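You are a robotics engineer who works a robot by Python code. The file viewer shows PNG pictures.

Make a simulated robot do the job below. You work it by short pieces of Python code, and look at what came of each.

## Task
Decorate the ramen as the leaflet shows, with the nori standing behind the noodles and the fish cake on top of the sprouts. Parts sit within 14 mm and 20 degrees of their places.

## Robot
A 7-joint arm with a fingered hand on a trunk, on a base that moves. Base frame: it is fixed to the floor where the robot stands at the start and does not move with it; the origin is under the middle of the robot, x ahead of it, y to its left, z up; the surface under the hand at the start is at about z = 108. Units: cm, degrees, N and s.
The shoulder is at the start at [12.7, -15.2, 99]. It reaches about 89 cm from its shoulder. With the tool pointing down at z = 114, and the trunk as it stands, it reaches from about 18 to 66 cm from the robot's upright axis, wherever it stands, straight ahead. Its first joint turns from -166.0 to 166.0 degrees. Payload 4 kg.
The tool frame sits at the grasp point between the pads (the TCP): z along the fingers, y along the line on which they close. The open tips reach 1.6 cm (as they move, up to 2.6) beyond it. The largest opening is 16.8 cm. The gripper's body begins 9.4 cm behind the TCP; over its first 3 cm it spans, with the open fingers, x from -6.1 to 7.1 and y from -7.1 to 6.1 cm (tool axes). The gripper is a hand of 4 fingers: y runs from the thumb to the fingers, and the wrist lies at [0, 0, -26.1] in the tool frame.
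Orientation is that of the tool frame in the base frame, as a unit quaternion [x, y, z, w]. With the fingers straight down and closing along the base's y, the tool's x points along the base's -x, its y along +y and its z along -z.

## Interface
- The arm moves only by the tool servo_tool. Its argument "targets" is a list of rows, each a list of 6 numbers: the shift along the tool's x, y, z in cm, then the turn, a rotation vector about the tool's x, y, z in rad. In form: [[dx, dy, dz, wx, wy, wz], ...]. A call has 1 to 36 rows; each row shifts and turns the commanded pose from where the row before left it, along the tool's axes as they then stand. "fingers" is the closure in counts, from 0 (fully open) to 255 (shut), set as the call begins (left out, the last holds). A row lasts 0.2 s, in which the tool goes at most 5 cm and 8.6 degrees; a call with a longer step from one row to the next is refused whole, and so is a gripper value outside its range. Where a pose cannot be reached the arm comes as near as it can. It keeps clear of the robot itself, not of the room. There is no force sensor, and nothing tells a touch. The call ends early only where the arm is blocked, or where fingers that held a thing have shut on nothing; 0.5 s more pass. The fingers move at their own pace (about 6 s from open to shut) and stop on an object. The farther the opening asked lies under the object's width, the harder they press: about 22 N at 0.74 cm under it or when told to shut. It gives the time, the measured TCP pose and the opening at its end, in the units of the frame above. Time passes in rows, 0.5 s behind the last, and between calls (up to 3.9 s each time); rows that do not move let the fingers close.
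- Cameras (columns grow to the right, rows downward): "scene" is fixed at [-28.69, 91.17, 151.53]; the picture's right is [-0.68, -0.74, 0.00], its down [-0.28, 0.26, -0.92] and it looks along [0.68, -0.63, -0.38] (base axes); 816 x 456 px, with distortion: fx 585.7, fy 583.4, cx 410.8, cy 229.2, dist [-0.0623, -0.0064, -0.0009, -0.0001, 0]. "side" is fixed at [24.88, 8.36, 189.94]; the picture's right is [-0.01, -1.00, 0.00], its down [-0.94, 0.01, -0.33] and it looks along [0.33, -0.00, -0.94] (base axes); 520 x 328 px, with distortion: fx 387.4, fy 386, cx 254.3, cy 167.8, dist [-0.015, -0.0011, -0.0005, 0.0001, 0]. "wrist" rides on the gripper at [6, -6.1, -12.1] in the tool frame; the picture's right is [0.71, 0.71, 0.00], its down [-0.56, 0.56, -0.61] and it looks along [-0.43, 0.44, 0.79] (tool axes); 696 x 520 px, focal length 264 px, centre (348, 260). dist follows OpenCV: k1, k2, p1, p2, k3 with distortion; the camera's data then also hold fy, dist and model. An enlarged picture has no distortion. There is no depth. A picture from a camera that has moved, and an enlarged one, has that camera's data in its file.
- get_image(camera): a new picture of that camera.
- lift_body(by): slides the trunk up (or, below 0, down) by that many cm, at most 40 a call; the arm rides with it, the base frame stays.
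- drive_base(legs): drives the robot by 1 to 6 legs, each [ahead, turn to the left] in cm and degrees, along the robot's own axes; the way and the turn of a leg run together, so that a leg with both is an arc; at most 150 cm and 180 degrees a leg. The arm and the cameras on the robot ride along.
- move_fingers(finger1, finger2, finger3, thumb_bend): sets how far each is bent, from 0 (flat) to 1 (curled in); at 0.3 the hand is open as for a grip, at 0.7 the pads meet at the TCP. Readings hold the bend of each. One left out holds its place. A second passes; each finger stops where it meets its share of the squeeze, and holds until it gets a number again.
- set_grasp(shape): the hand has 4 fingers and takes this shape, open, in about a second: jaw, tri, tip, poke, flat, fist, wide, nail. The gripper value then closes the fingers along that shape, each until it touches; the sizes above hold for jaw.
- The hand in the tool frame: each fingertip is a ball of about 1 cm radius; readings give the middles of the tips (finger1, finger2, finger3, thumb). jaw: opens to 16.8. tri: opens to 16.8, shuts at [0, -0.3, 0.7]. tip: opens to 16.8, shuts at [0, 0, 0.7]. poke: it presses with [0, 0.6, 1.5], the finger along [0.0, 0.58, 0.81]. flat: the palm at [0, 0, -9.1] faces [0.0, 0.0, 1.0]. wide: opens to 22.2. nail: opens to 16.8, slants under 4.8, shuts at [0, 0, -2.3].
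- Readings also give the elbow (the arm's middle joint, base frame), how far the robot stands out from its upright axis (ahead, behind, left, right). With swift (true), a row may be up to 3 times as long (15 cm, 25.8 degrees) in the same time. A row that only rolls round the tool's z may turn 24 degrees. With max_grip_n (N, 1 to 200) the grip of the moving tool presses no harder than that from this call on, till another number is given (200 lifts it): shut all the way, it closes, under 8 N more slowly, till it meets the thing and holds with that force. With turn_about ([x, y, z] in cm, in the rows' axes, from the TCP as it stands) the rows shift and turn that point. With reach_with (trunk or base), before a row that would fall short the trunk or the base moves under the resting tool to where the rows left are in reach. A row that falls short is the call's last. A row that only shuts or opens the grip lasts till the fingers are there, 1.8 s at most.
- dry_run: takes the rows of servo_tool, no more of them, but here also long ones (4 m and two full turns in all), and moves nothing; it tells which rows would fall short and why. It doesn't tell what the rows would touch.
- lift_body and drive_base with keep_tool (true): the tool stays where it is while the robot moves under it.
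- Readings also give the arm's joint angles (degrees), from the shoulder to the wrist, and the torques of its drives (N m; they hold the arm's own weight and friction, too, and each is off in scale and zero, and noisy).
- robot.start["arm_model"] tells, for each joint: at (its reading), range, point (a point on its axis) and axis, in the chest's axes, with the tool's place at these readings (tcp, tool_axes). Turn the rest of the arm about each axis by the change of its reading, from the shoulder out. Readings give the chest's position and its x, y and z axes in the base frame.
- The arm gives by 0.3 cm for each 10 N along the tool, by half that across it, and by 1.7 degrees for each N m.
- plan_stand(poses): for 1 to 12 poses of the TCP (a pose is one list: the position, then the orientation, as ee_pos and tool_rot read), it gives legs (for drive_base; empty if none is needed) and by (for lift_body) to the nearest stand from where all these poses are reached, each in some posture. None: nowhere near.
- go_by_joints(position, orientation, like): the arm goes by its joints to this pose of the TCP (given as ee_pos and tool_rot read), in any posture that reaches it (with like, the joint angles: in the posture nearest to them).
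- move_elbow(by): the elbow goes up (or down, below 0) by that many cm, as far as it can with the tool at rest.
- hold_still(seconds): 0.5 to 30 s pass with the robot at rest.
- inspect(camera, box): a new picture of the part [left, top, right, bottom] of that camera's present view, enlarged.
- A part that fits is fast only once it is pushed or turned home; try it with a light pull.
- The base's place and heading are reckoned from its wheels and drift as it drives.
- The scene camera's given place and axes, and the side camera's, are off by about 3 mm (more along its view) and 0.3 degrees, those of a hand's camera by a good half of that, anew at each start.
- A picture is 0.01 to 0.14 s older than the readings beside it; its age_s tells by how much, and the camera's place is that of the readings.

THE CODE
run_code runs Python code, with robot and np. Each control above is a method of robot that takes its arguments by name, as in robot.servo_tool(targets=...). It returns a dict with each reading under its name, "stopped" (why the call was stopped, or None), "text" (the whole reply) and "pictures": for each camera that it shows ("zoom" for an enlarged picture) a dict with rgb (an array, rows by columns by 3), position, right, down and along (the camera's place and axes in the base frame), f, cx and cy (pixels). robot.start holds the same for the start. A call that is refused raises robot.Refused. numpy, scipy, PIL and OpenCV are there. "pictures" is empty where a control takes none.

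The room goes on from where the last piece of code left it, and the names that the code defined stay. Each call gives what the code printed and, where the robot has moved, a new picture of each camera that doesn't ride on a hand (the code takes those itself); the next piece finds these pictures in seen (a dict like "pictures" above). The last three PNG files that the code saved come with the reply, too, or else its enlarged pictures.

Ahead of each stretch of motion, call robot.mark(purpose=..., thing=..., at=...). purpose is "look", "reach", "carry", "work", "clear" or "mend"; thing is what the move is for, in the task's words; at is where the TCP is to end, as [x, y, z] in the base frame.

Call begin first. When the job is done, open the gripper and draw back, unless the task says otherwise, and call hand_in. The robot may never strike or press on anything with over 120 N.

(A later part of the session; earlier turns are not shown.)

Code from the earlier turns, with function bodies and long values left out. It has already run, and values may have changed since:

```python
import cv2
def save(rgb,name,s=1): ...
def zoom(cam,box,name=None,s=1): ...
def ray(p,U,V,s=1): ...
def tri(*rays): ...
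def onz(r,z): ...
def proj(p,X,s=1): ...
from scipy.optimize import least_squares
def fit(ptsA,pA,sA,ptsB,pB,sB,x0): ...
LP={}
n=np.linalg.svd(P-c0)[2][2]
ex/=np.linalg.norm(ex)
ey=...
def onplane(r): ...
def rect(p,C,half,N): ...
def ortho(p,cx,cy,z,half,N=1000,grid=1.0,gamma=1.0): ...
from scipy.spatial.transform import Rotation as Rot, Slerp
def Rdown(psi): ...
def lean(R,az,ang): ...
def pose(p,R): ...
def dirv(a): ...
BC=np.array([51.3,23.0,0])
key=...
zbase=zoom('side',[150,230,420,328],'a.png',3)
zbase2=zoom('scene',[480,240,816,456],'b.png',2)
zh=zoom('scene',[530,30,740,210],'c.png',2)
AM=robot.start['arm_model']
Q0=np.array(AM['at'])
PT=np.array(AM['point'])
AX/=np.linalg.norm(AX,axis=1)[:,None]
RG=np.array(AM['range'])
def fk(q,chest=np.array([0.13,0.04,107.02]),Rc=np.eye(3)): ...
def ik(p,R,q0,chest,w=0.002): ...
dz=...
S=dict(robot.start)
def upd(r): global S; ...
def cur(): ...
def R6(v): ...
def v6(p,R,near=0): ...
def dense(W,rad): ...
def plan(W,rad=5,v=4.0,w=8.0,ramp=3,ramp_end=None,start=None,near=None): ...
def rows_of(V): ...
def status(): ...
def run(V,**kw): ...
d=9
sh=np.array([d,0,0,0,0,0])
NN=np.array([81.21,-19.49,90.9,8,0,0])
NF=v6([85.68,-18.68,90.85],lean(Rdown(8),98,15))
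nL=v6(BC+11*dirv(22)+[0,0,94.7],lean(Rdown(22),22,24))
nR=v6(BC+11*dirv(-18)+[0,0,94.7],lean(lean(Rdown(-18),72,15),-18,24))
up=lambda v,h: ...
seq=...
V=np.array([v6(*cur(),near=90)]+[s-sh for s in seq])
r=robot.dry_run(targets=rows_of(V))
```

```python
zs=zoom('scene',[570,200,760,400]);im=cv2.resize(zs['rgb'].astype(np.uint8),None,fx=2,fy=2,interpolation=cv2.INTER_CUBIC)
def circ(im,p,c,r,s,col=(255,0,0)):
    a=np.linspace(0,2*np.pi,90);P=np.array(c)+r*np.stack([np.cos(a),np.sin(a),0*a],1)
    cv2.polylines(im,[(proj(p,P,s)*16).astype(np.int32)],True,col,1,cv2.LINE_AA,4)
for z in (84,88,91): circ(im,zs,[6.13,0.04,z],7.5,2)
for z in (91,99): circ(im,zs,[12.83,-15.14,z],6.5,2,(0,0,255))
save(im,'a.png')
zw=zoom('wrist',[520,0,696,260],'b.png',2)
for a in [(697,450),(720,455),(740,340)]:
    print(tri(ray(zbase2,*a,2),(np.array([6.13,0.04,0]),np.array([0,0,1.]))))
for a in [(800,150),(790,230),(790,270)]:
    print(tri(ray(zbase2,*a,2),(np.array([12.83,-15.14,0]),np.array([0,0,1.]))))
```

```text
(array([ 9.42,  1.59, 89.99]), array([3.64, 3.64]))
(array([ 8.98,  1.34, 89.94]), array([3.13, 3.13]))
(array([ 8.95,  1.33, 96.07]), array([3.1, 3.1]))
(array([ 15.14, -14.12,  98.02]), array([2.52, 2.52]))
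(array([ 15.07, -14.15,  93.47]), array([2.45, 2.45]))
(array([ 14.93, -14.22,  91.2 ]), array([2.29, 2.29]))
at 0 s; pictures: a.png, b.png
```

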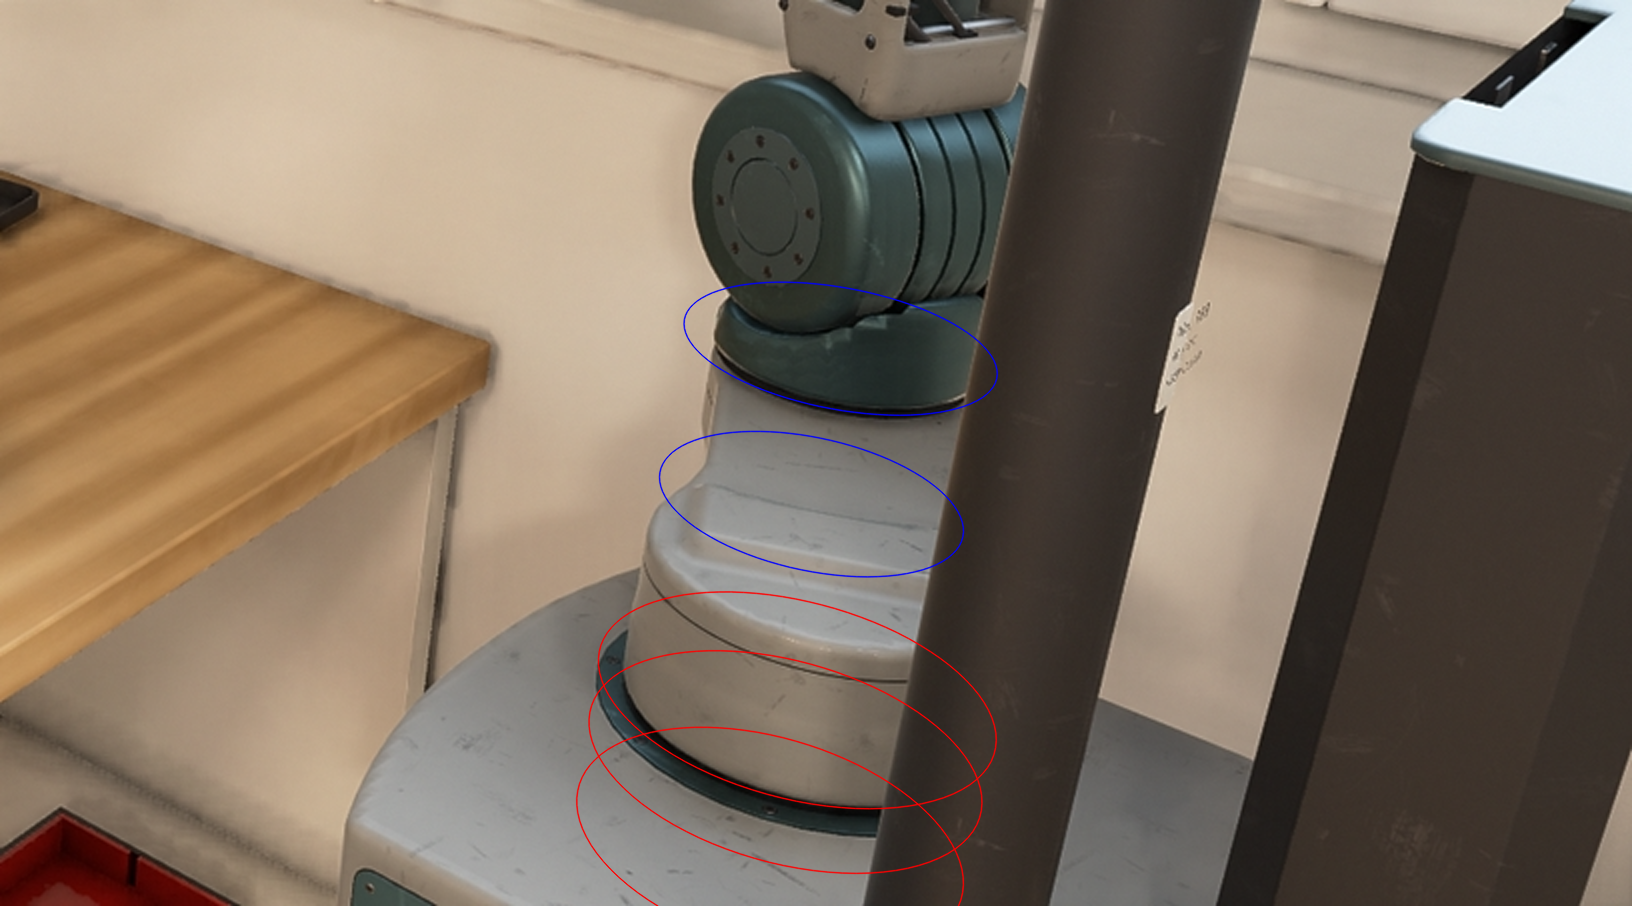

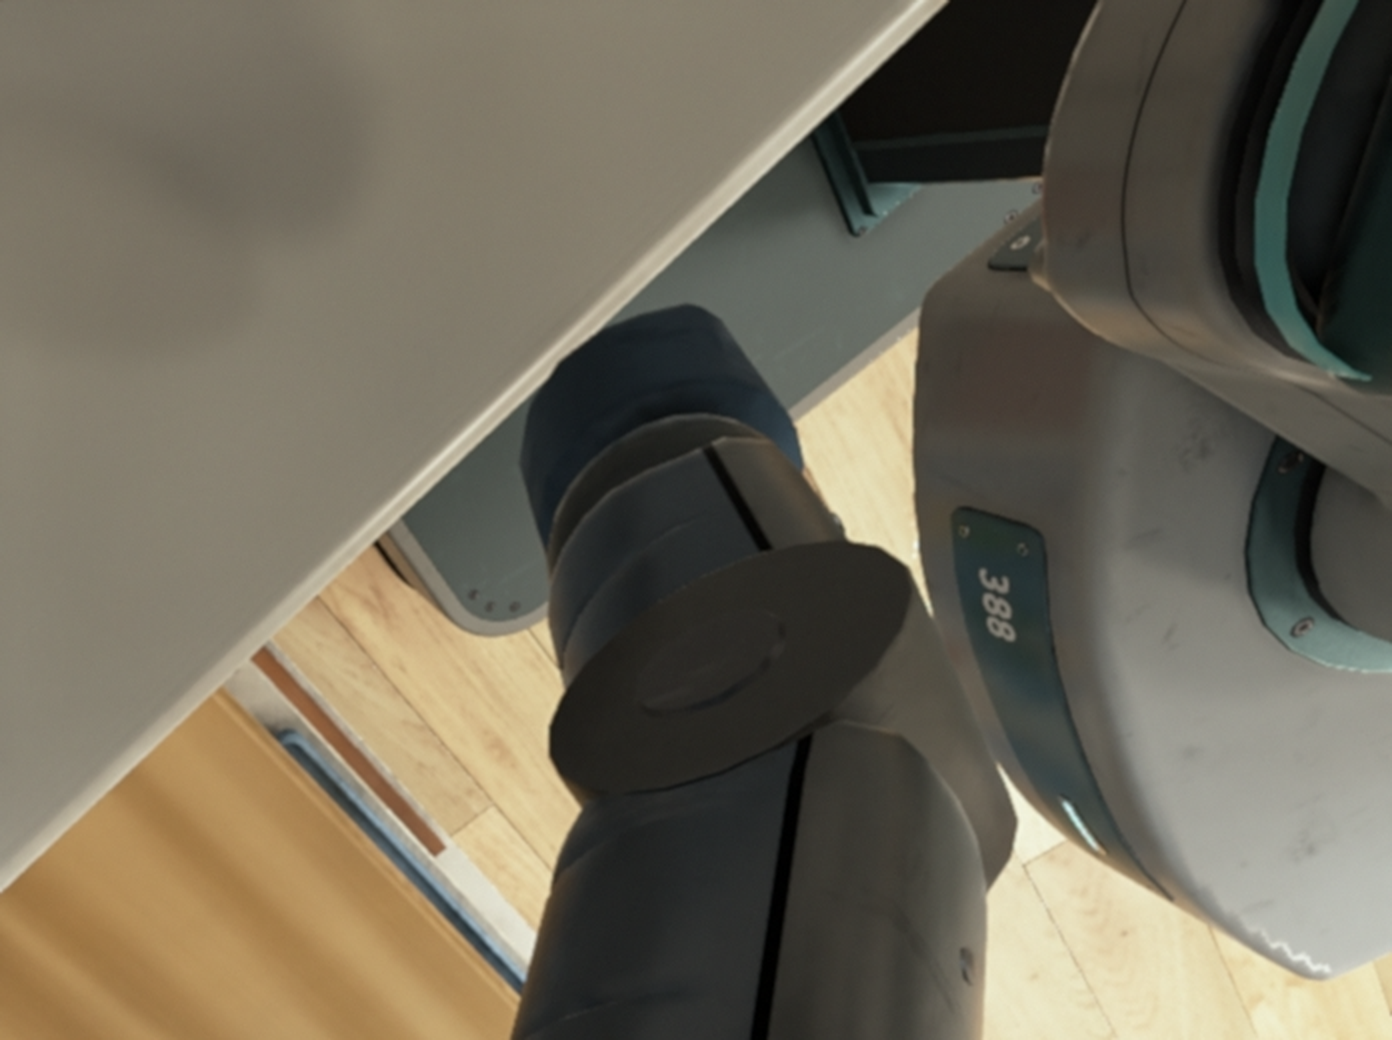

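```python
def noripose(c,az,tilt,h=6.0,zf=84.25):
    R=lean(Rdown(az),az,tilt);return v6(np.array([c[0],c[1],zf])-R[:,2]*(h+0.7),R)
NN=noripose([81.45,-19.46],8,-5);NF=noripose([85.95,-18.83],8,-5)
nL=noripose(BC+8.05*dirv(22),22,24,zf=88.8);nR=noripose(BC+8.05*dirv(-18),-18,20,zf=88.8)
back=lambda v,h: np.r_[v[:3]-R6(v)[:,2]*h,v[3:]]
seq=[np.array([58,-15,111,60,0,0]),back(NN,7),NN,back(NN,7),back(nL,7),nL,back(nL,7),back(NF,4),NF,back(NF,4),back(nR,7),nR,back(nR,7),np.array([47.7,19,92.5,-40,0,0]),np.array([83.2,-10,95,49,0,0]),np.array([83.2,-10,86.3,49,0,0])]
for d in (9,9.5,10):
    sh=np.array([d,0,0,0,0,0])
    V=np.array([v6(*cur(),near=90)]+[s-sh for s in seq])
    r=robot.dry_run(targets=rows_of(V));print(d,r['would fall short'])
for s in seq: print(s,*ik(s[:3],R6(s),np.array([10,0,50,50,0,80,0.]),np.array([0.13+d,0.04,107.02])))
```

```text
9 row 5, 8, 10, 11, 12, 13 (row 5: the arm can't take that pose from this posture; short by 22.9 cm and 15.0 degrees; another posture of the arm reaches the last pose; with reach_with the robot looks for a place from which the rows are in reach)
9.5 row 8, 10, 11, 12, 13 (row 8: the arm can't take that pose from this posture; short by 1.8 cm and 1.0 degrees; another posture of the arm reaches the last pose; with reach_with the robot looks for a place from which the rows are in reach)
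10 row 8, 10, 11, 13 (row 8: the arm can't take that pose from this posture; short by 0.9 cm and 1.0 degrees; another posture of the arm reaches the last pose; with reach_with the robot looks for a place from which the rows are in reach)
[ 58 -15 111  60   0   0] [ 31.67  -8.61  -4.94  94.91 -42.41  90.02 -40.65] 0.012983941440856534
[ 80.27 -19.63  97.9    8.    -4.95  -0.7 ] [ 17.61   1.91  40.22  58.66  -9.94  76.48 -17.77] 0.0006015702316545988
[ 80.87 -19.54  90.92   8.    -4.95  -0.7 ] [ 17.52   1.02  44.23  65.76  -5.38  65.43 -21.56] 0.0008185340529716966
[ 80.27 -19.63  97.9    8.    -4.95  -0.7 ] [ 17.61   1.91  40.22  58.66  -9.94  76.48 -17.77] 0.0006015702316545988
[ 63.93  28.1  101.32  22.    22.25   8.99] [-19.6  -14.71  44.82  48.29  14.04 110.96  -1.87] 0.00048462553939500786
[61.29 27.04 94.92 22.   22.25  8.99] [-49.17  24.72  40.34  68.79  11.55  94.94  -9.28] 0.003484845127907706
[ 63.93  28.1  101.32  22.    22.25   8.99] [-19.6  -14.71  44.82  48.29  14.04 110.96  -1.87] 0.00048462553939500786
[ 85.03 -18.96  94.91   8.    -4.95  -0.7 ] [ 18.     0.35  58.72  31.97 -20.5   84.18  -5.85] 0.22132420136227737
[ 85.37 -18.91  90.92   8.    -4.95  -0.7 ] [ 16.2    1.15  59.03  39.22  -9.6   77.05 -15.91] 0.0007009914874668101
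[ 85.03 -18.96  94.91   8.    -4.95  -0.7 ] [ 18.     0.35  58.72  31.97 -20.5   84.18  -5.85] 0.22132420136227737
[ 63.41  19.06 101.67 -18.    19.02  -6.18] [-12.62   5.6   30.33  75.69 -84.    81.29 108.07] 2.344295040589427
[ 61.14  19.8   95.1  -18.    19.02  -6.18] [-19.81  10.05  24.08  94.92 -39.83  75.6   65.24] 0.0022890453166641176
[ 63.41  19.06 101.67 -18.    19.02  -6.18] [-12.62   5.6   30.33  75.69 -84.    81.29 108.07] 2.344295040589427
[ 47.7  19.   92.5 -40.    0.    0. ] [-39.22  14.89 -17.34 144.76  -0.    52.58  64.33] 0.00211791154851036
[ 83.2 -10.   95.   49.    0.    0. ] [ 14.97  -8.52  50.38  46.58  -0.07  83.03 -55.38] 0.0028909895197232814
[ 83.2 -10.   86.3  49.    0.    0. ] [ 16.46 -10.5   54.43  56.71  -0.01  68.85 -54.95] 0.0009738454259256922
at 0 s; pictures: scene, side
```

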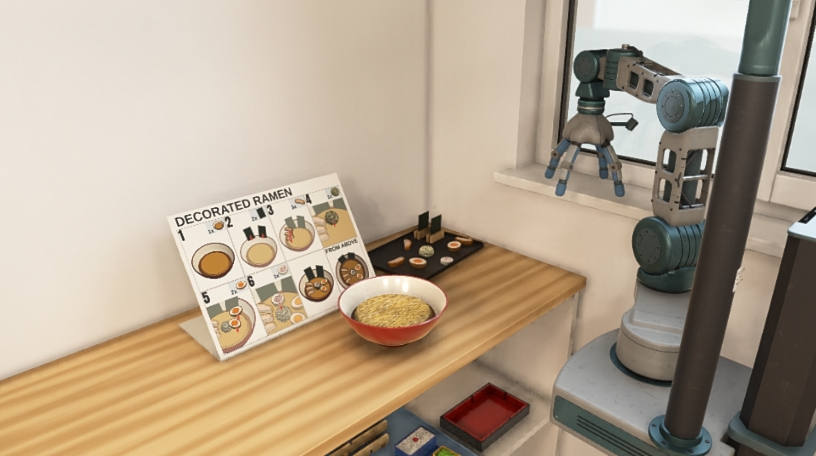

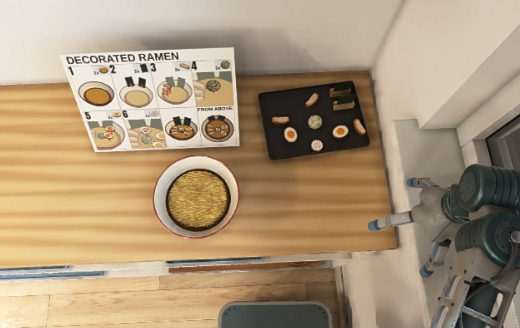

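```python
def noripose(c,az,tilt,roll=0,h=6.0,zf=84.25):
    Rs=lean(Rdown(az),az,tilt);R=lean(lean(Rdown(az),az+90,roll),az,tilt)
    return v6(np.array([c[0],c[1],zf])-Rs[:,2]*h-R[:,2]*0.7,R)
NN=noripose([81.45,-19.46],8,-3,1.4);NF=noripose([85.95,-18.83],8,-5,2.1)
nL=noripose(BC+8.05*dirv(22),22,16,1.4,zf=88.8);nR=noripose(BC+8.05*dirv(-18),-18,13,4,zf=88.8)
seq=[np.array([58,-15,111,60,0,0]),back(NN,5),NN,back(NN,5),back(nL,6),nL,back(nL,6),np.array([72,0,103,8,0,0]),back(NF,4),NF,back(NF,4),np.array([72,0,103,8,0,0]),back(nR,6),nR,back(nR,6),np.array([47.7,19,92.5,-40,0,0]),np.array([83.2,-10,95,49,0,0]),np.array([83.2,-10,86.3,49,0,0])]
for d,dz in ((9,3.5),(9.5,3.5),(10,0),(10,2),(10,3.5)):
    sh=np.array([d,0,dz,0,0,0])
    V=np.array([v6(*cur(),near=90)]+[s-sh for s in seq])
    r=robot.dry_run(targets=rows_of(V));print(d,dz,r['would fall short'])
for s in seq: print(s,*ik(s[:3],R6(s),np.array([0,0,50,50,0,80,0.]),np.array([0.13+d,0.04,107.02+dz])))
```

```text
Traceback (most recent call last):
  File "code19", line 10, in <module>
    r=robot.dry_run(targets=rows_of(V));print(d,dz,r['would fall short'])
                                                   ~^^^^^^^^^^^^^^^^^^^^
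KeyError: 'would fall short'
at 0 s; pictures: scene, side
```

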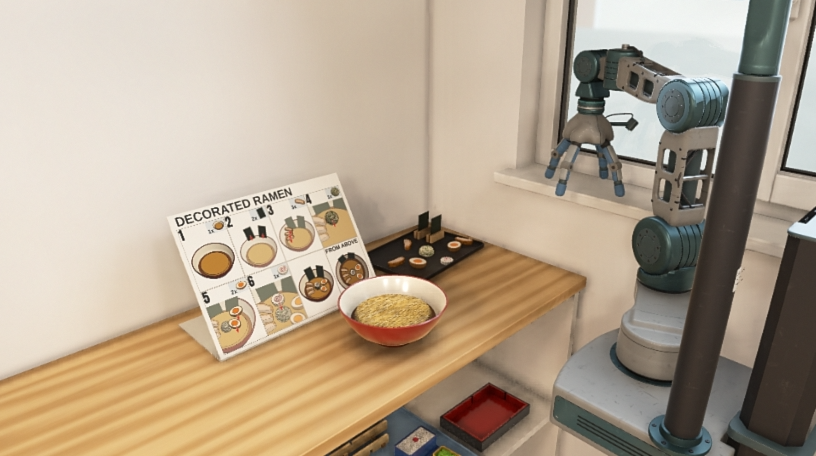

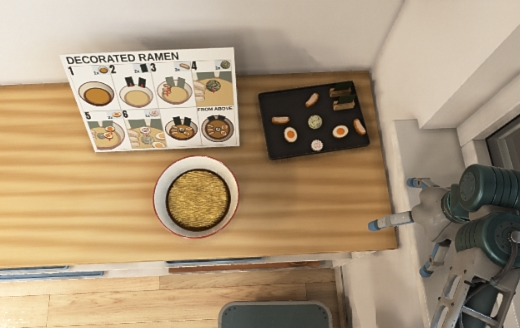

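```python
def dry(V):
    R=rows_of(V)
    if len(R)>36: R=rows_of(V[np.unique(np.linspace(0,len(V)-1,36).round().astype(int))])
    r=robot.dry_run(targets=R);return r.get('would fall short',r['text'].split('\n')[0])
for d,dz in ((8.5,3.5),(9,3.5),(9.5,3.5),(9,0),(9.5,0),(10,0),(10,2),(10,3.5)):
    sh=np.array([d,0,dz,0,0,0])
    V=np.array([v6(*cur(),near=90)]+[s-sh for s in seq])
    print(d,dz,dry(V))
for s in seq: print(s,*ik(s[:3],R6(s),np.array([0,0,50,50,0,80,0.]),np.array([0.13+d,0.04,107.02+dz])))
```

```text
8.5 3.5 every row is in reach
9 3.5 every row is in reach
9.5 3.5 every row is in reach
9 0 every row is in reach
9.5 0 every row is in reach
10 0 every row is in reach
10 2 every row is in reach
10 3.5 every row is in reach
[ 58 -15 111  60   0   0] [ 32.65 -20.31  -8.47 105.45  -0.08  83.01 -72.26] 0.0036190082643309885
[ 80.82 -19.41  95.93   7.96  -3.17   0.97] [ 12.41   5.79  44.79  61.61  -0.21  70.28 -25.97] 0.0007095751755804559
[ 81.1  -19.49  90.94   7.96  -3.17   0.97] [ 12.33   5.89  48.82  64.65  -0.16  63.21 -26.04] 0.0007665374913650981
[ 80.82 -19.41  95.93   7.96  -3.17   0.97] [ 12.41   5.79  44.79  61.61  -0.21  70.28 -25.97] 0.0007095751755804559
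[ 61.95  27.48 101.01  22.2   14.3    7.31] [-30.11   1.31  28.89  79.7  -10.61  87.41  17.13] 0.0016620911363673272
[60.47 26.72 95.24 22.2  14.3   7.31] [-19.37 -14.21  29.98  89.95  -7.4   75.91  18.3 ] 0.0009419148595705397
[ 61.95  27.48 101.01  22.2   14.3    7.31] [-30.11   1.31  28.89  79.7  -10.61  87.41  17.13] 0.0016620911363673272
[ 72   0 103   8   0   0] [ 1.97 -2.73 16.66 91.56 -0.01 71.78 -7.23] 0.0011654346908706583
[ 85.   -18.79  94.91   7.91  -5.24   1.39] [ 11.99   4.45  55.08  45.49  -0.57  74.   -23.8 ] 0.0005153178049675209
[ 85.37 -18.89  90.92   7.91  -5.24   1.39] [ 12.01   4.4   58.37  47.41  -0.42  68.79 -23.91] 0.00038328768141114615
[ 85.   -18.79  94.91   7.91  -5.24   1.39] [ 11.99   4.45  55.08  45.49  -0.57  74.   -23.8 ] 0.0005153178049675209
[ 72   0 103   8   0   0] [ 1.97 -2.73 16.66 91.56 -0.01 71.78 -7.23] 0.0011654346908706583
[ 61.81  20.08 101.16 -17.54  13.59  -0.17] [-28.13  13.73  18.36  94.77 -19.5   79.41  50.73] 0.0017198091574190458
[ 60.4   20.09  95.33 -17.54  13.59  -0.17] [-24.42   6.31  19.62 105.25 -11.49  67.6   45.8 ] 0.0012590221909621316
[ 61.81  20.08 101.16 -17.54  13.59  -0.17] [-28.13  13.73  18.36  94.77 -19.5   79.41  50.73] 0.0017198091574190458
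[ 47.7  19.   92.5 -40.    0.    0. ] [-17.02 -24.9  -10.27 147.    -0.    43.27  81.91] 0.004227333736343382
[ 83.2 -10.   95.   49.    0.    0. ] [ 12.25  -4.94  50.76  52.86  -0.02  76.37 -56.29] 0.0014259491920612679
[ 83.2 -10.   86.3  49.    0.    0. ] [ 12.71  -5.55  57.12  58.95  -0.01  63.91 -56.16] 0.0008749768980300579
at 0 s; pictures: scene, side
```

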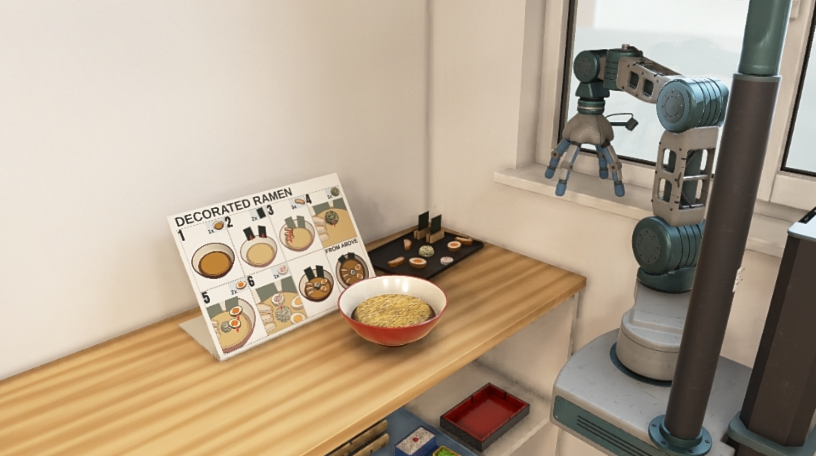

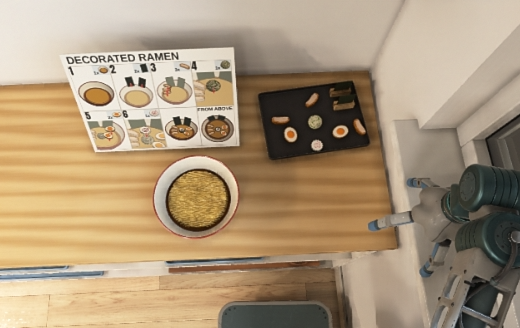

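```python
robot.mark(purpose='reach',thing='nori',at=[81.1,-19.5,90.9])
r=upd(robot.lift_body(by=3.0));status()
r=upd(robot.drive_base(legs=[[9.5,0]]));status();print(r['text'])
print({c:{k:v for k,v in p.items() if k!='rgb'} for c,p in r['pictures'].items()})
```

```text
t 1.0 pose [ 39.57 -25.9  113.94  90.     0.     0.  ] gap 16.77 jaw bend [0.3, 0.3, 0.3, 0.3] stopped None
  q [66.1, -40.7, -6.8, 96.6, -13.9, 90.2, -101.4] tips [[9.31, -0.08, 0.66], [0.0, 9.28, 0.68], [-9.28, -0.08, 0.73], [0.07, -9.3, 0.78]] chest [0.09, -0.02, 110.07] base [0.06, -0.19, 0.1]
t 2.2 pose [ 49.1  -25.84 114.06  90.    -0.     0.11] gap 16.77 jaw bend [0.3, 0.3, 0.3, 0.3] stopped None
  q [66.1, -40.7, -6.8, 96.4, -13.9, 90.4, -101.5] tips [[9.31, -0.08, 0.66], [0.0, 9.28, 0.68], [-9.28, -0.08, 0.73], [0.07, -9.3, 0.78]] chest [9.53, -0.08, 109.95] base [9.81, 0.21, -0.2]
time_s: 2.2
ee_pos: [49.1, -25.84, 114.06]
tool_rot: [0.0, 1.0, -0.001, 0.0]
finger_gap: 16.77
shape: jaw
bend: [0.3, 0.3, 0.3, 0.3]
fingertips: [[9.31, -0.08, 0.66], [0.0, 9.28, 0.68], [-9.28, -0.08, 0.73], [0.07, -9.3, 0.78]]
joint angles: [66.1, -40.7, -6.8, 96.4, -13.9, 90.4, -101.5]
joint torques: [-0.99, -0.57, -5.62, -6.57, 0.07, -0.13, -0.02]
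elbow: [22.81, -15.28, 136.31]
trunk travel left (down, up): [-58.3, 0.7]
robot x, y, heading: [9.81, 0.21, -0.2]
stands out: [49.9, 25.5, 26.7, 36.5]
chest position: [9.53, -0.08, 109.95]
chest axes: [[1.0, 0.0004, 0.0013], [-0.0004, 1.0, 0.0], [-0.0013, 0.0, 1.0]]
{}
at 2 s; pictures: scene, side
```

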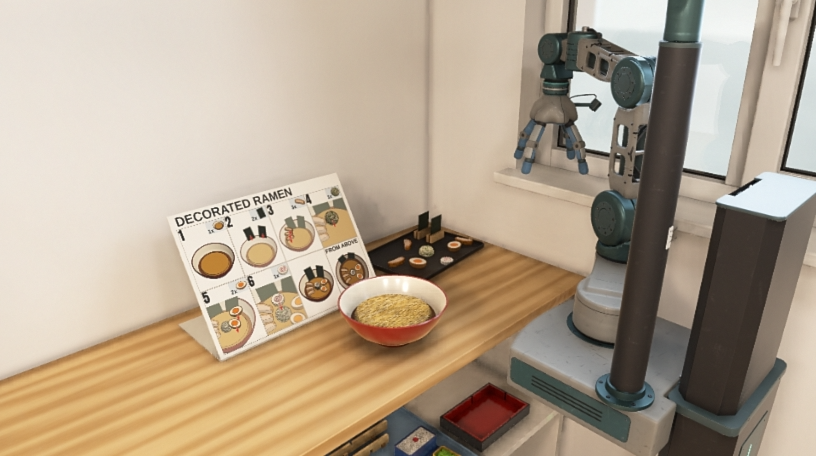

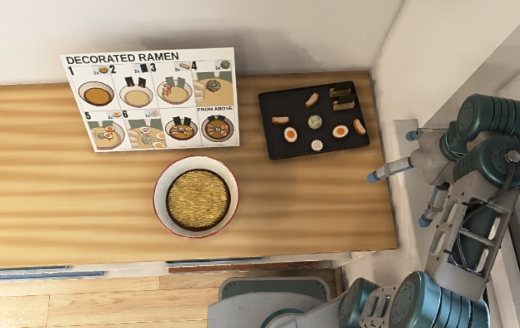

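```python
def ony(r,y): o,d=r;return o+d*(y-o[1])/d[1]
for a,y in (((404,633),-24.8),((691,694),-24.8),((465,565),-25.9),((655,575),-25.9),((375,732),-25.9),((726,815),-25.9)): print(ony(ray(zh,*a,2),y)-[39.55,-25.93,111.12])
def hand_spheres(tips):
    o=[]
    for t in np.array(tips,float):
        r=np.hypot(t[0],t[1]);e=np.array([t[0],t[1],0])/r
        b=np.array([3.6,-10.0]);tt=np.array([r,t[2]]);D=np.linalg.norm(tt-b);L1,L2=6.8,5.7
        a=(L1**2-L2**2+D*D)/(2*D);h=np.sqrt(max(L1**2-a*a,0));u=(tt-b)/D;k=b+a*u+h*np.array([u[1],-u[0]])
        f=lambda p:e*p[0]+[0,0,p[1]]
        for s in np.linspace(0,1,6): o.append([*f(tt+(k-tt)*s),0.97 if s<1 else 1.3])
        for s in np.linspace(0.25,1,4): o.append([*f(k+(b-k)*s),1.15])
        o.append([*f([3.6,-11]),2.3])
    o+=[[6.8,-6.8,-13,1.9],[0,0,-13,4.5],[0,0,-19,3.5],[0,0,-26.1,6.5]]
    return np.array(o)
def box(P,lo,hi):
    d=np.maximum(np.array(lo)-P,P-np.array(hi));return np.linalg.norm(np.maximum(d,0),axis=1)+np.minimum(d.max(1),0)
OBJ={}
def segd(Q,a,b):
    a=np.array(a,float);b=np.array(b,float);t=np.clip((Q-a)@(b-a)/((b-a)@(b-a)),0,1);return np.linalg.norm(Q-a-t[:,None]*(b-a),axis=1)
def env(P):
    Q=P.copy();Q[:,1]-=(P[:,0]-65)*0.0314;Q[:,0]+=(P[:,1]+28)*0.0314
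    o={'wall':np.minimum(box(Q,[63,-99,0],[199,-30.85,299]),box(Q,[-99,-99,0],[199,-30.85,107.3])),'sill':box(Q,[-99,-99,103.3],[65.7,-25.5,107.3]),'window':Q[:,1]+39,'back':94.4-Q[:,0],'table':P[:,2]-84.25}
    L=np.stack([(P-LP['TL'])@ex,(P-LP['TL'])@ey,(P-LP['TL'])@n],1);o['leaflet']=box(L,[0,0,-.2],[42.3,30.3,.2])
    rz=np.stack([np.hypot(P[:,0]-BC[0],P[:,1]-BC[1]),P[:,2]],1)
    o['bowl']=np.minimum(segd(rz,[11.0,92.6],[9.65,89.9]),segd(rz,[9.65,89.9],[7.5,86.8]))-0.25
    for k,(c,R,h) in OBJ.items(): o[k]=box((P-c)@R,-np.array(h),h)
    return o
def check(V,tips=None,lim=4):
    H=hand_spheres(S['fingertips'] if tips is None else tips);best={}
    V=np.atleast_2d(V);VV=[V[0]]+[a+(b-a)*t for a,b in zip(V[:-1],V[1:]) for t in (.33,.66,1)]
    for i,v in enumerate(VV):
        P=H[:,:3]@R6(v).T+v[:3]
        for k,d in env(P).items():
            d=d-H[:,3];j=d.argmin()
            if k not in best or d[j]<best[k][0]: best[k]=(round(float(d[j]),2),(i+2)//3,int(j))
    print('clear:',{k:v for k,v in best.items() if v[0]<lim},'rows',len(V)-1)
def Rz(a): return Rot.from_euler('z',a,degrees=True).as_matrix()
OBJ.update({'noriN':(np.array([81.3,-19.48,87.85]),Rz(8),[.1,2.42,3.6]),'noriF':(np.array([85.8,-18.85,87.85]),Rz(8),[.1,2.42,3.6]),
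'holdN':(np.array([81.45,-19.46,85.35]),Rz(8),[.96,3,1.1]),'holdF':(np.array([85.95,-18.83,85.35]),Rz(8),[.96,3,1.1]),
'pA':(np.array([76.6,-0.1,84.85]),Rz(1),[.95,2.55,.6]),'pB':(np.array([83.3,-10.1,84.85]),Rz(49),[.95,2.55,.6]),'pC':(np.array([74.1,-23.5,84.85]),Rz(113),[.95,2.55,.6]),
'eL':(np.array([71.3,-2.94,85.2]),Rz(102),[1.8,2.35,.95]),'eR':(np.array([72.2,-17.6,85.2]),Rz(27),[1.8,2.35,.95]),'spr':(np.array([75.8,-10.45,85.25]),Rz(0),[2,2,1]),'fish':(np.array([68.2,-10.6,84.75]),Rz(0),[1.65,1.65,.5])})
H1=np.array([79.8,-17.3,97.5,8,-3.17,0.97])
V=plan([[58,-14.5,112,55,0,0],[72,-14.5,104,20,-2,0.5],H1],rad=8)
check(V);print(dry(V))
```

```text
[7.69 1.13 4.36]
[-7.53  1.13  4.56]
[5.4  0.03 7.95]
[-4.44  0.03  9.25]
[ 9.54  0.03 -1.28]
[-9.44  0.03 -0.93]
clear: {'wall': (2.86, 15, 22), 'sill': (2.84, 6, 33), 'window': (3.39, 0, 33)} rows 15
every row is in reach
at 2 s; pictures: scene, side
```

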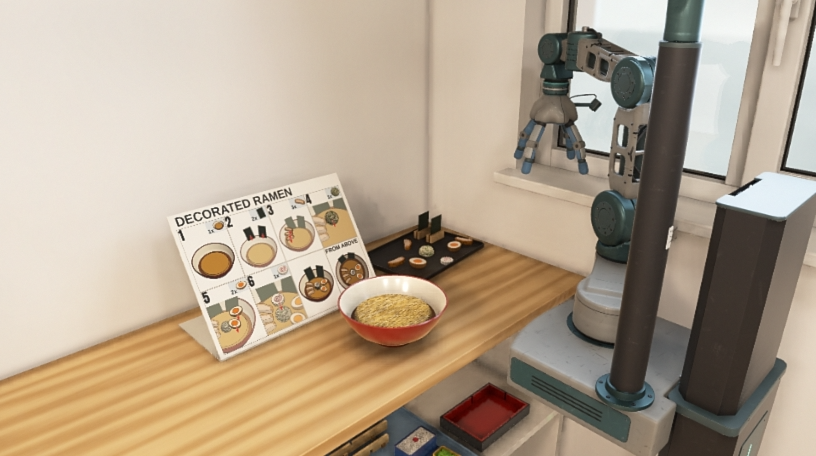

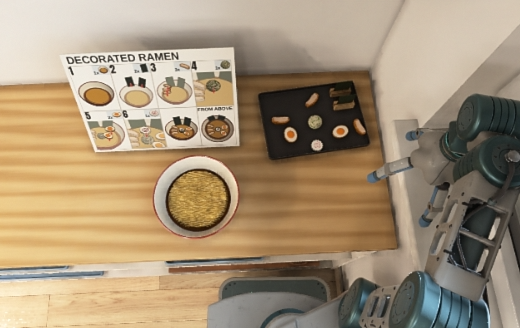

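```python
H1=np.array([80.7,-18.8,96.5,8,-3.17,0.97])
V=plan([[58,-15.5,112.3,55,0,0],[73,-15.5,104,20,-2,0.5],H1],rad=8)
check(V,tips=[[8,0,1.2],[0,8,1.2],[-8,0,1.2],[0,-8,1.2]])
robot.mark(purpose='reach',thing='nori',at=[81.1,-19.5,90.9])
r=run(V,fingers=40,max_grip_n=4)
print(r['pictures'].keys())
r=upd(robot.move_fingers(finger2=0.63,thumb_bend=0.63));status()
w1=robot.get_image(camera='wrist')['pictures']['wrist']; save(w1['rgb'],'a.png',2)
S1=dict(S)
def tipsW(St=None):
    St=St or S;return np.array(St['fingertips'])@Rot.from_quat(St['tool_rot']).as_matrix().T+St['ee_pos']
def show(p,name,s,pts=(),tips=True,St=None,gamma=1):
    im=cv2.resize(p['rgb'].astype(np.uint8),None,fx=s,fy=s,interpolation=cv2.INTER_CUBIC)
    im=(255*(im/255.)**gamma).astype(np.uint8)
    if tips:
        for t in tipsW(St):
            d=t-p['position'];d/=np.linalg.norm(d);a=np.cross(d,[0.1,0.2,1]);a/=np.linalg.norm(a);b=np.cross(d,a);th=np.linspace(0,2*np.pi,40)[:,None]
            if d@p['along']>0.2: cv2.polylines(im,[((proj(p,t+0.91*(a*np.cos(th)+b*np.sin(th)),s)-.5)*16).astype(np.int32)],True,(255,0,0),1,cv2.LINE_AA,4)
    for X in pts:
        u=proj(p,X,s)[0];cv2.drawMarker(im,(int(u[0]),int(u[1])),(0,255,0),cv2.MARKER_CROSS,12,1)
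    save(im,name)
CAM={c:robot.start['pictures'][c] for c in ('scene','side')}
def zat(cam,X,half):
    p=CAM[cam] if cam in CAM else robot.get_image(camera='wrist')['pictures']['wrist']
    u=proj(p,X)[0];h=half*p['f']/((np.array(X)-p['position'])@p['along']);Hh,Ww=p['rgb'].shape[:2]
    return zoom(cam,[float(max(0,u[0]-h)),float(max(0,u[1]-h)),float(min(Ww,u[0]+h)),float(min(Hh,u[1]+h))])
c1=zat('scene',[81,-19,96],10);show(c1,'b.png',2)
s1=zat('side',[81,-19,96],14);show(s1,'c.png',3)
```

```text
clear: {'wall': (2.61, 15, 22), 'sill': (2.74, 6, 33)} rows 15
t 5.5 pose [ 80.78 -18.84  96.44   8.11  -2.99   0.93] gap 14.21 jaw bend [0.36, 0.36, 0.36, 0.36] stopped None
  q [29.9, -18.3, 47.1, 55.3, 1.3, 74.5, -20.7] tips [[8.0, -0.04, 0.69], [0.04, 8.06, 0.59], [-7.98, 0.01, 0.7], [-0.02, -7.98, 0.78]] chest [9.51, 0.06, 109.9] base [9.8, 0.21, -0.2]
dict_keys([])
t 6.8 pose [ 80.78 -18.84  96.47   8.28  -3.15   0.91] gap 8.53 fingers bend [0.36, 0.42, 0.36, 0.41] stopped None
  q [30.0, -18.5, 46.9, 55.5, 1.3, 74.3, -20.8] tips [[8.0, -0.04, 0.69], [0.03, 6.94, 0.77], [-7.98, 0.01, 0.7], [0.0, -6.01, 0.85]] chest [9.5, 0.06, 109.9] base [9.8, 0.21, -0.2]
at 7 s; pictures: scene, side, a.png, b.png, c.png
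```

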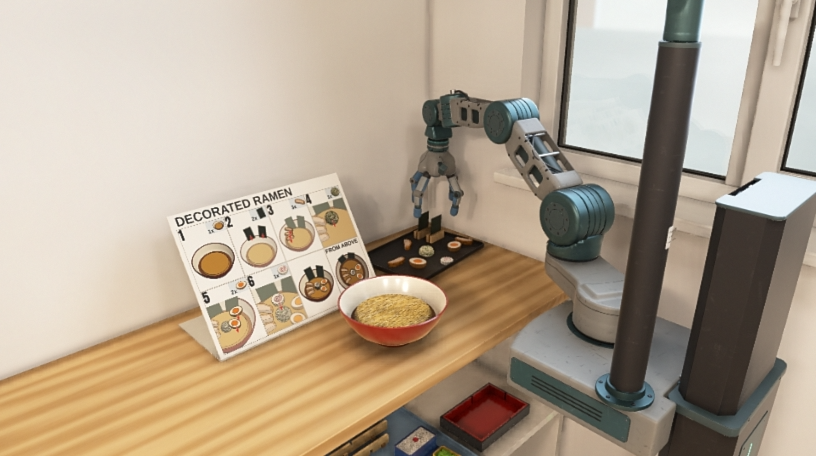

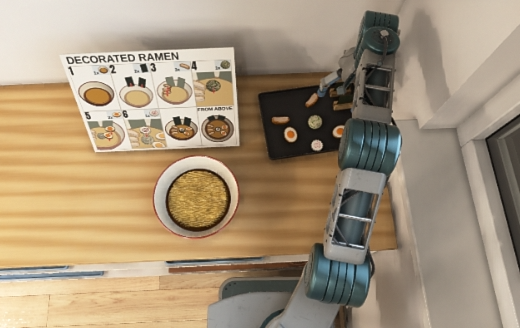

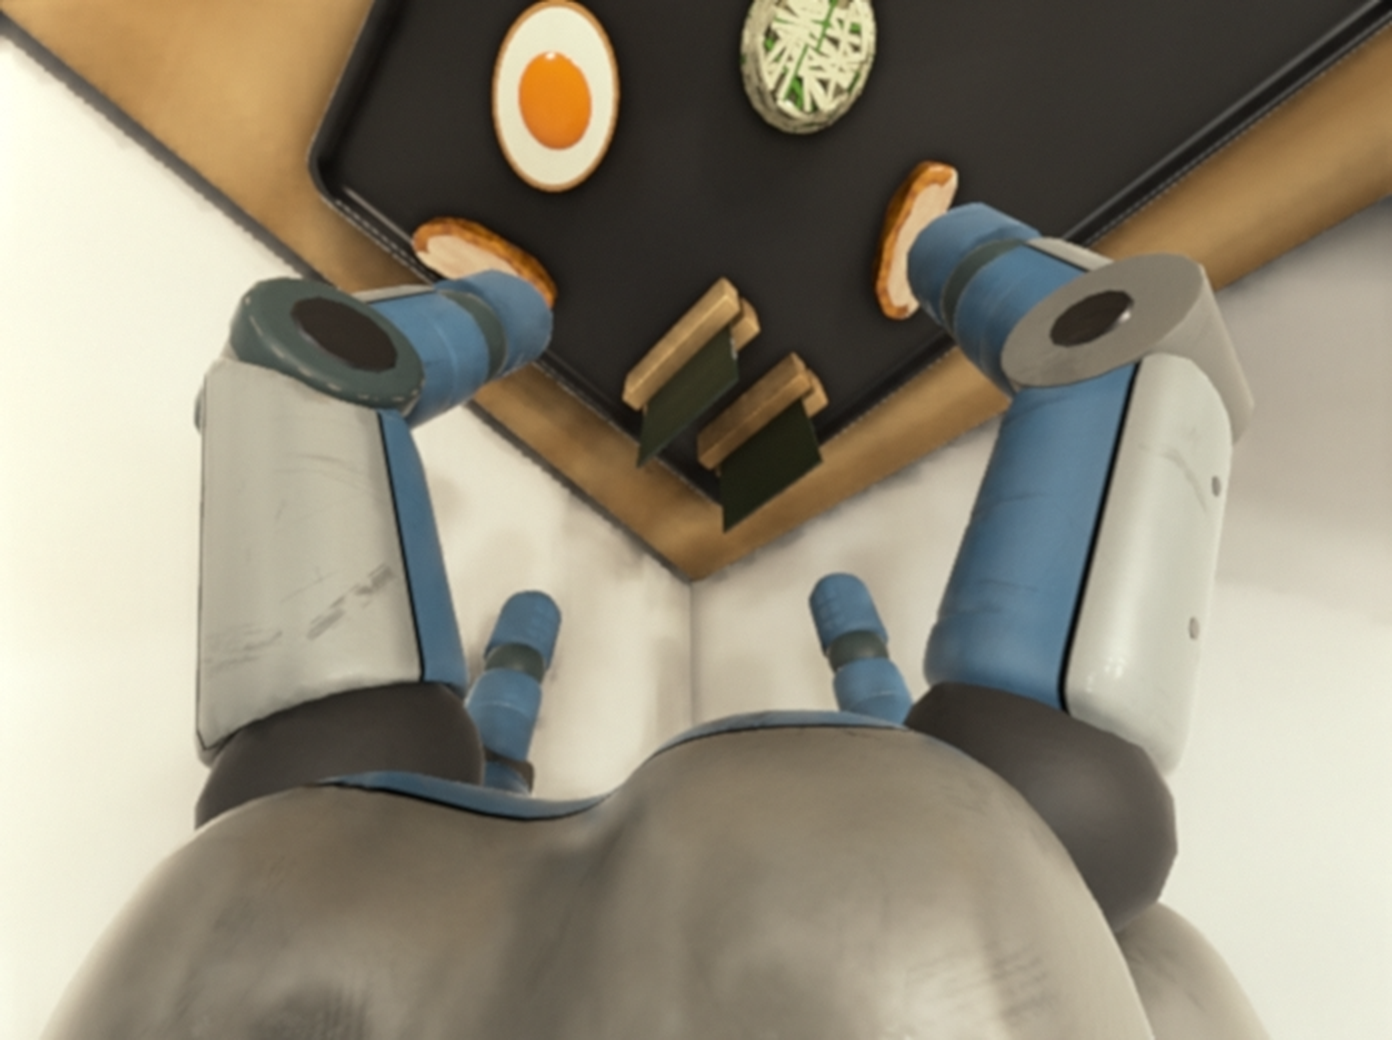

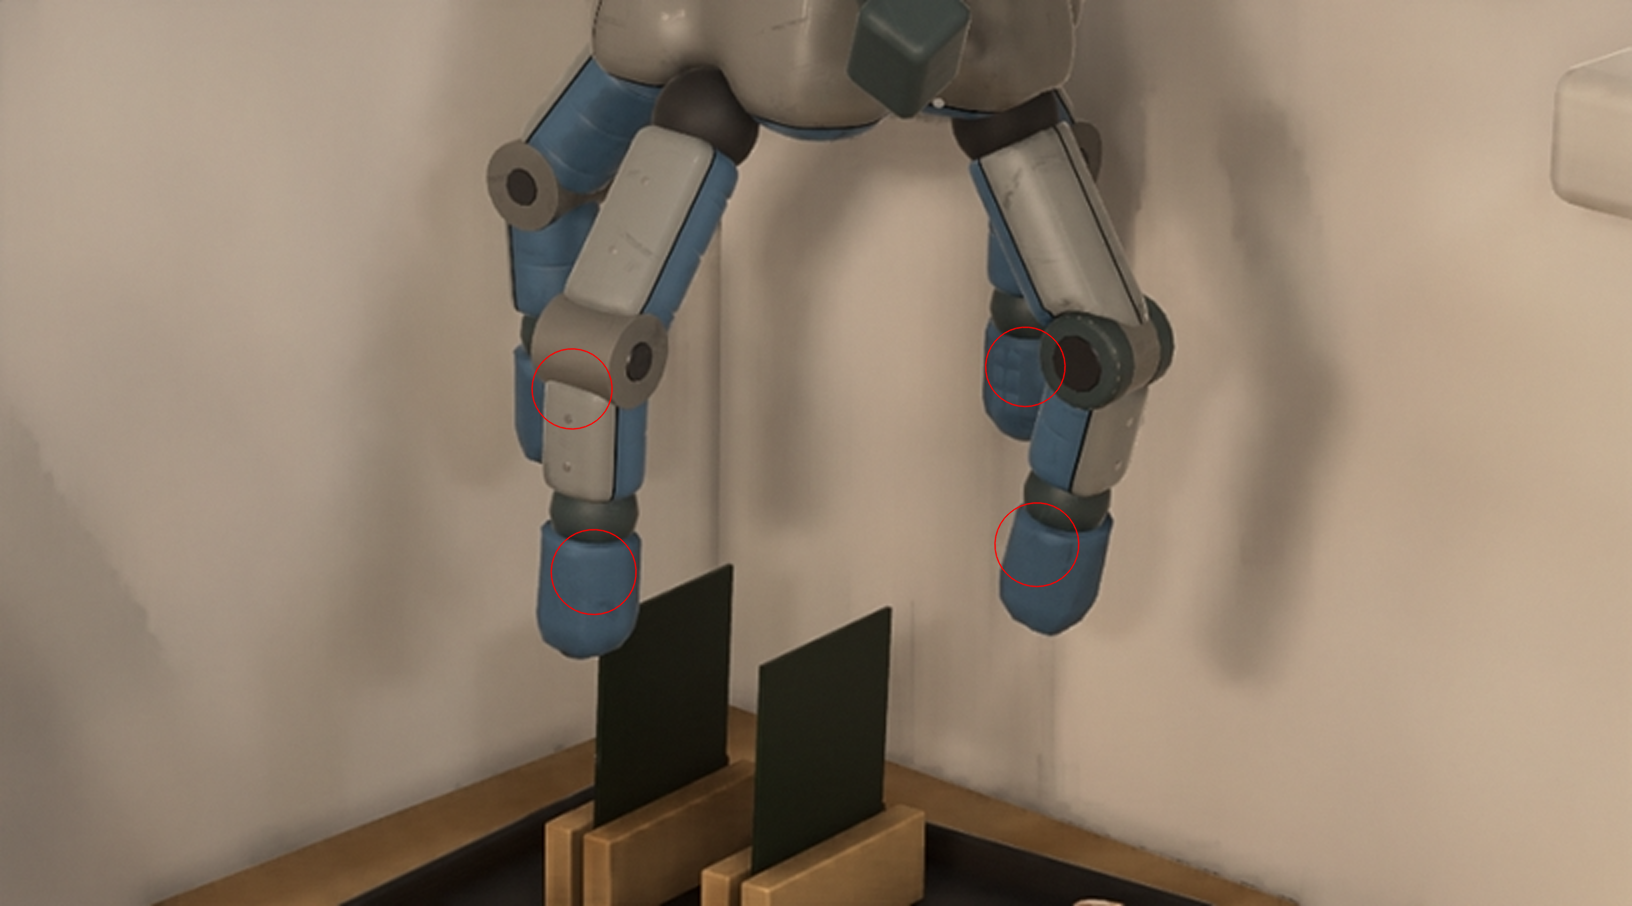

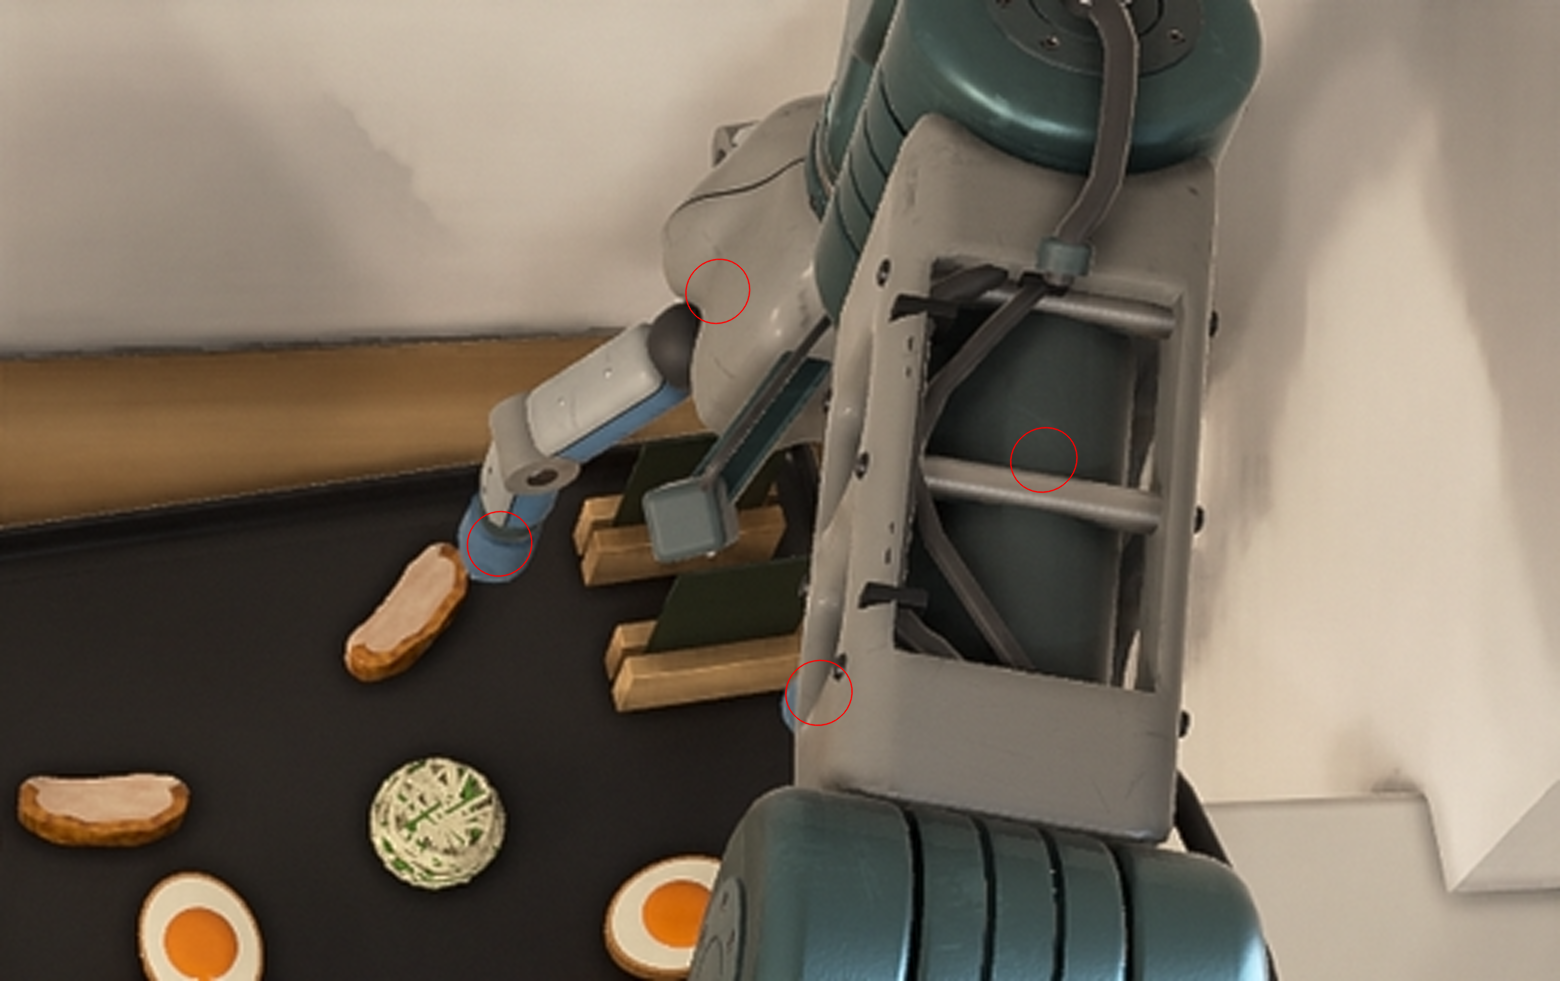

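```python
r=robot.get_image(camera='wrist');print(r['text']);upd(r)
w1=r['pictures']['wrist']
LM={'nFL':[85.36,-16.47,91.42],'nFR':[86.06,-21.25,91.41],'nNL':[80.88,-17.12,91.47],'nNR':[81.54,-21.86,91.46],'hNTL':[80.13,-16.66,86.45],'hNBL':[80.05,-16.64,84.29],'hNTR':[81.02,-22.6,86.37],'hNBR':[80.93,-22.57,84.26],'hFTL':[84.57,-16.03,86.42],'hFBL':[84.57,-16.03,84.22],'eR':[72.17,-17.58,86.13]}
show(w1,'a.png',2,LM.values())
w1z=zoom('wrist',[270,120,430,280]);show(w1z,'b.png',2,LM.values(),gamma=0.7)
```

```text
taken
at 7 s; pictures: a.png, b.png
```

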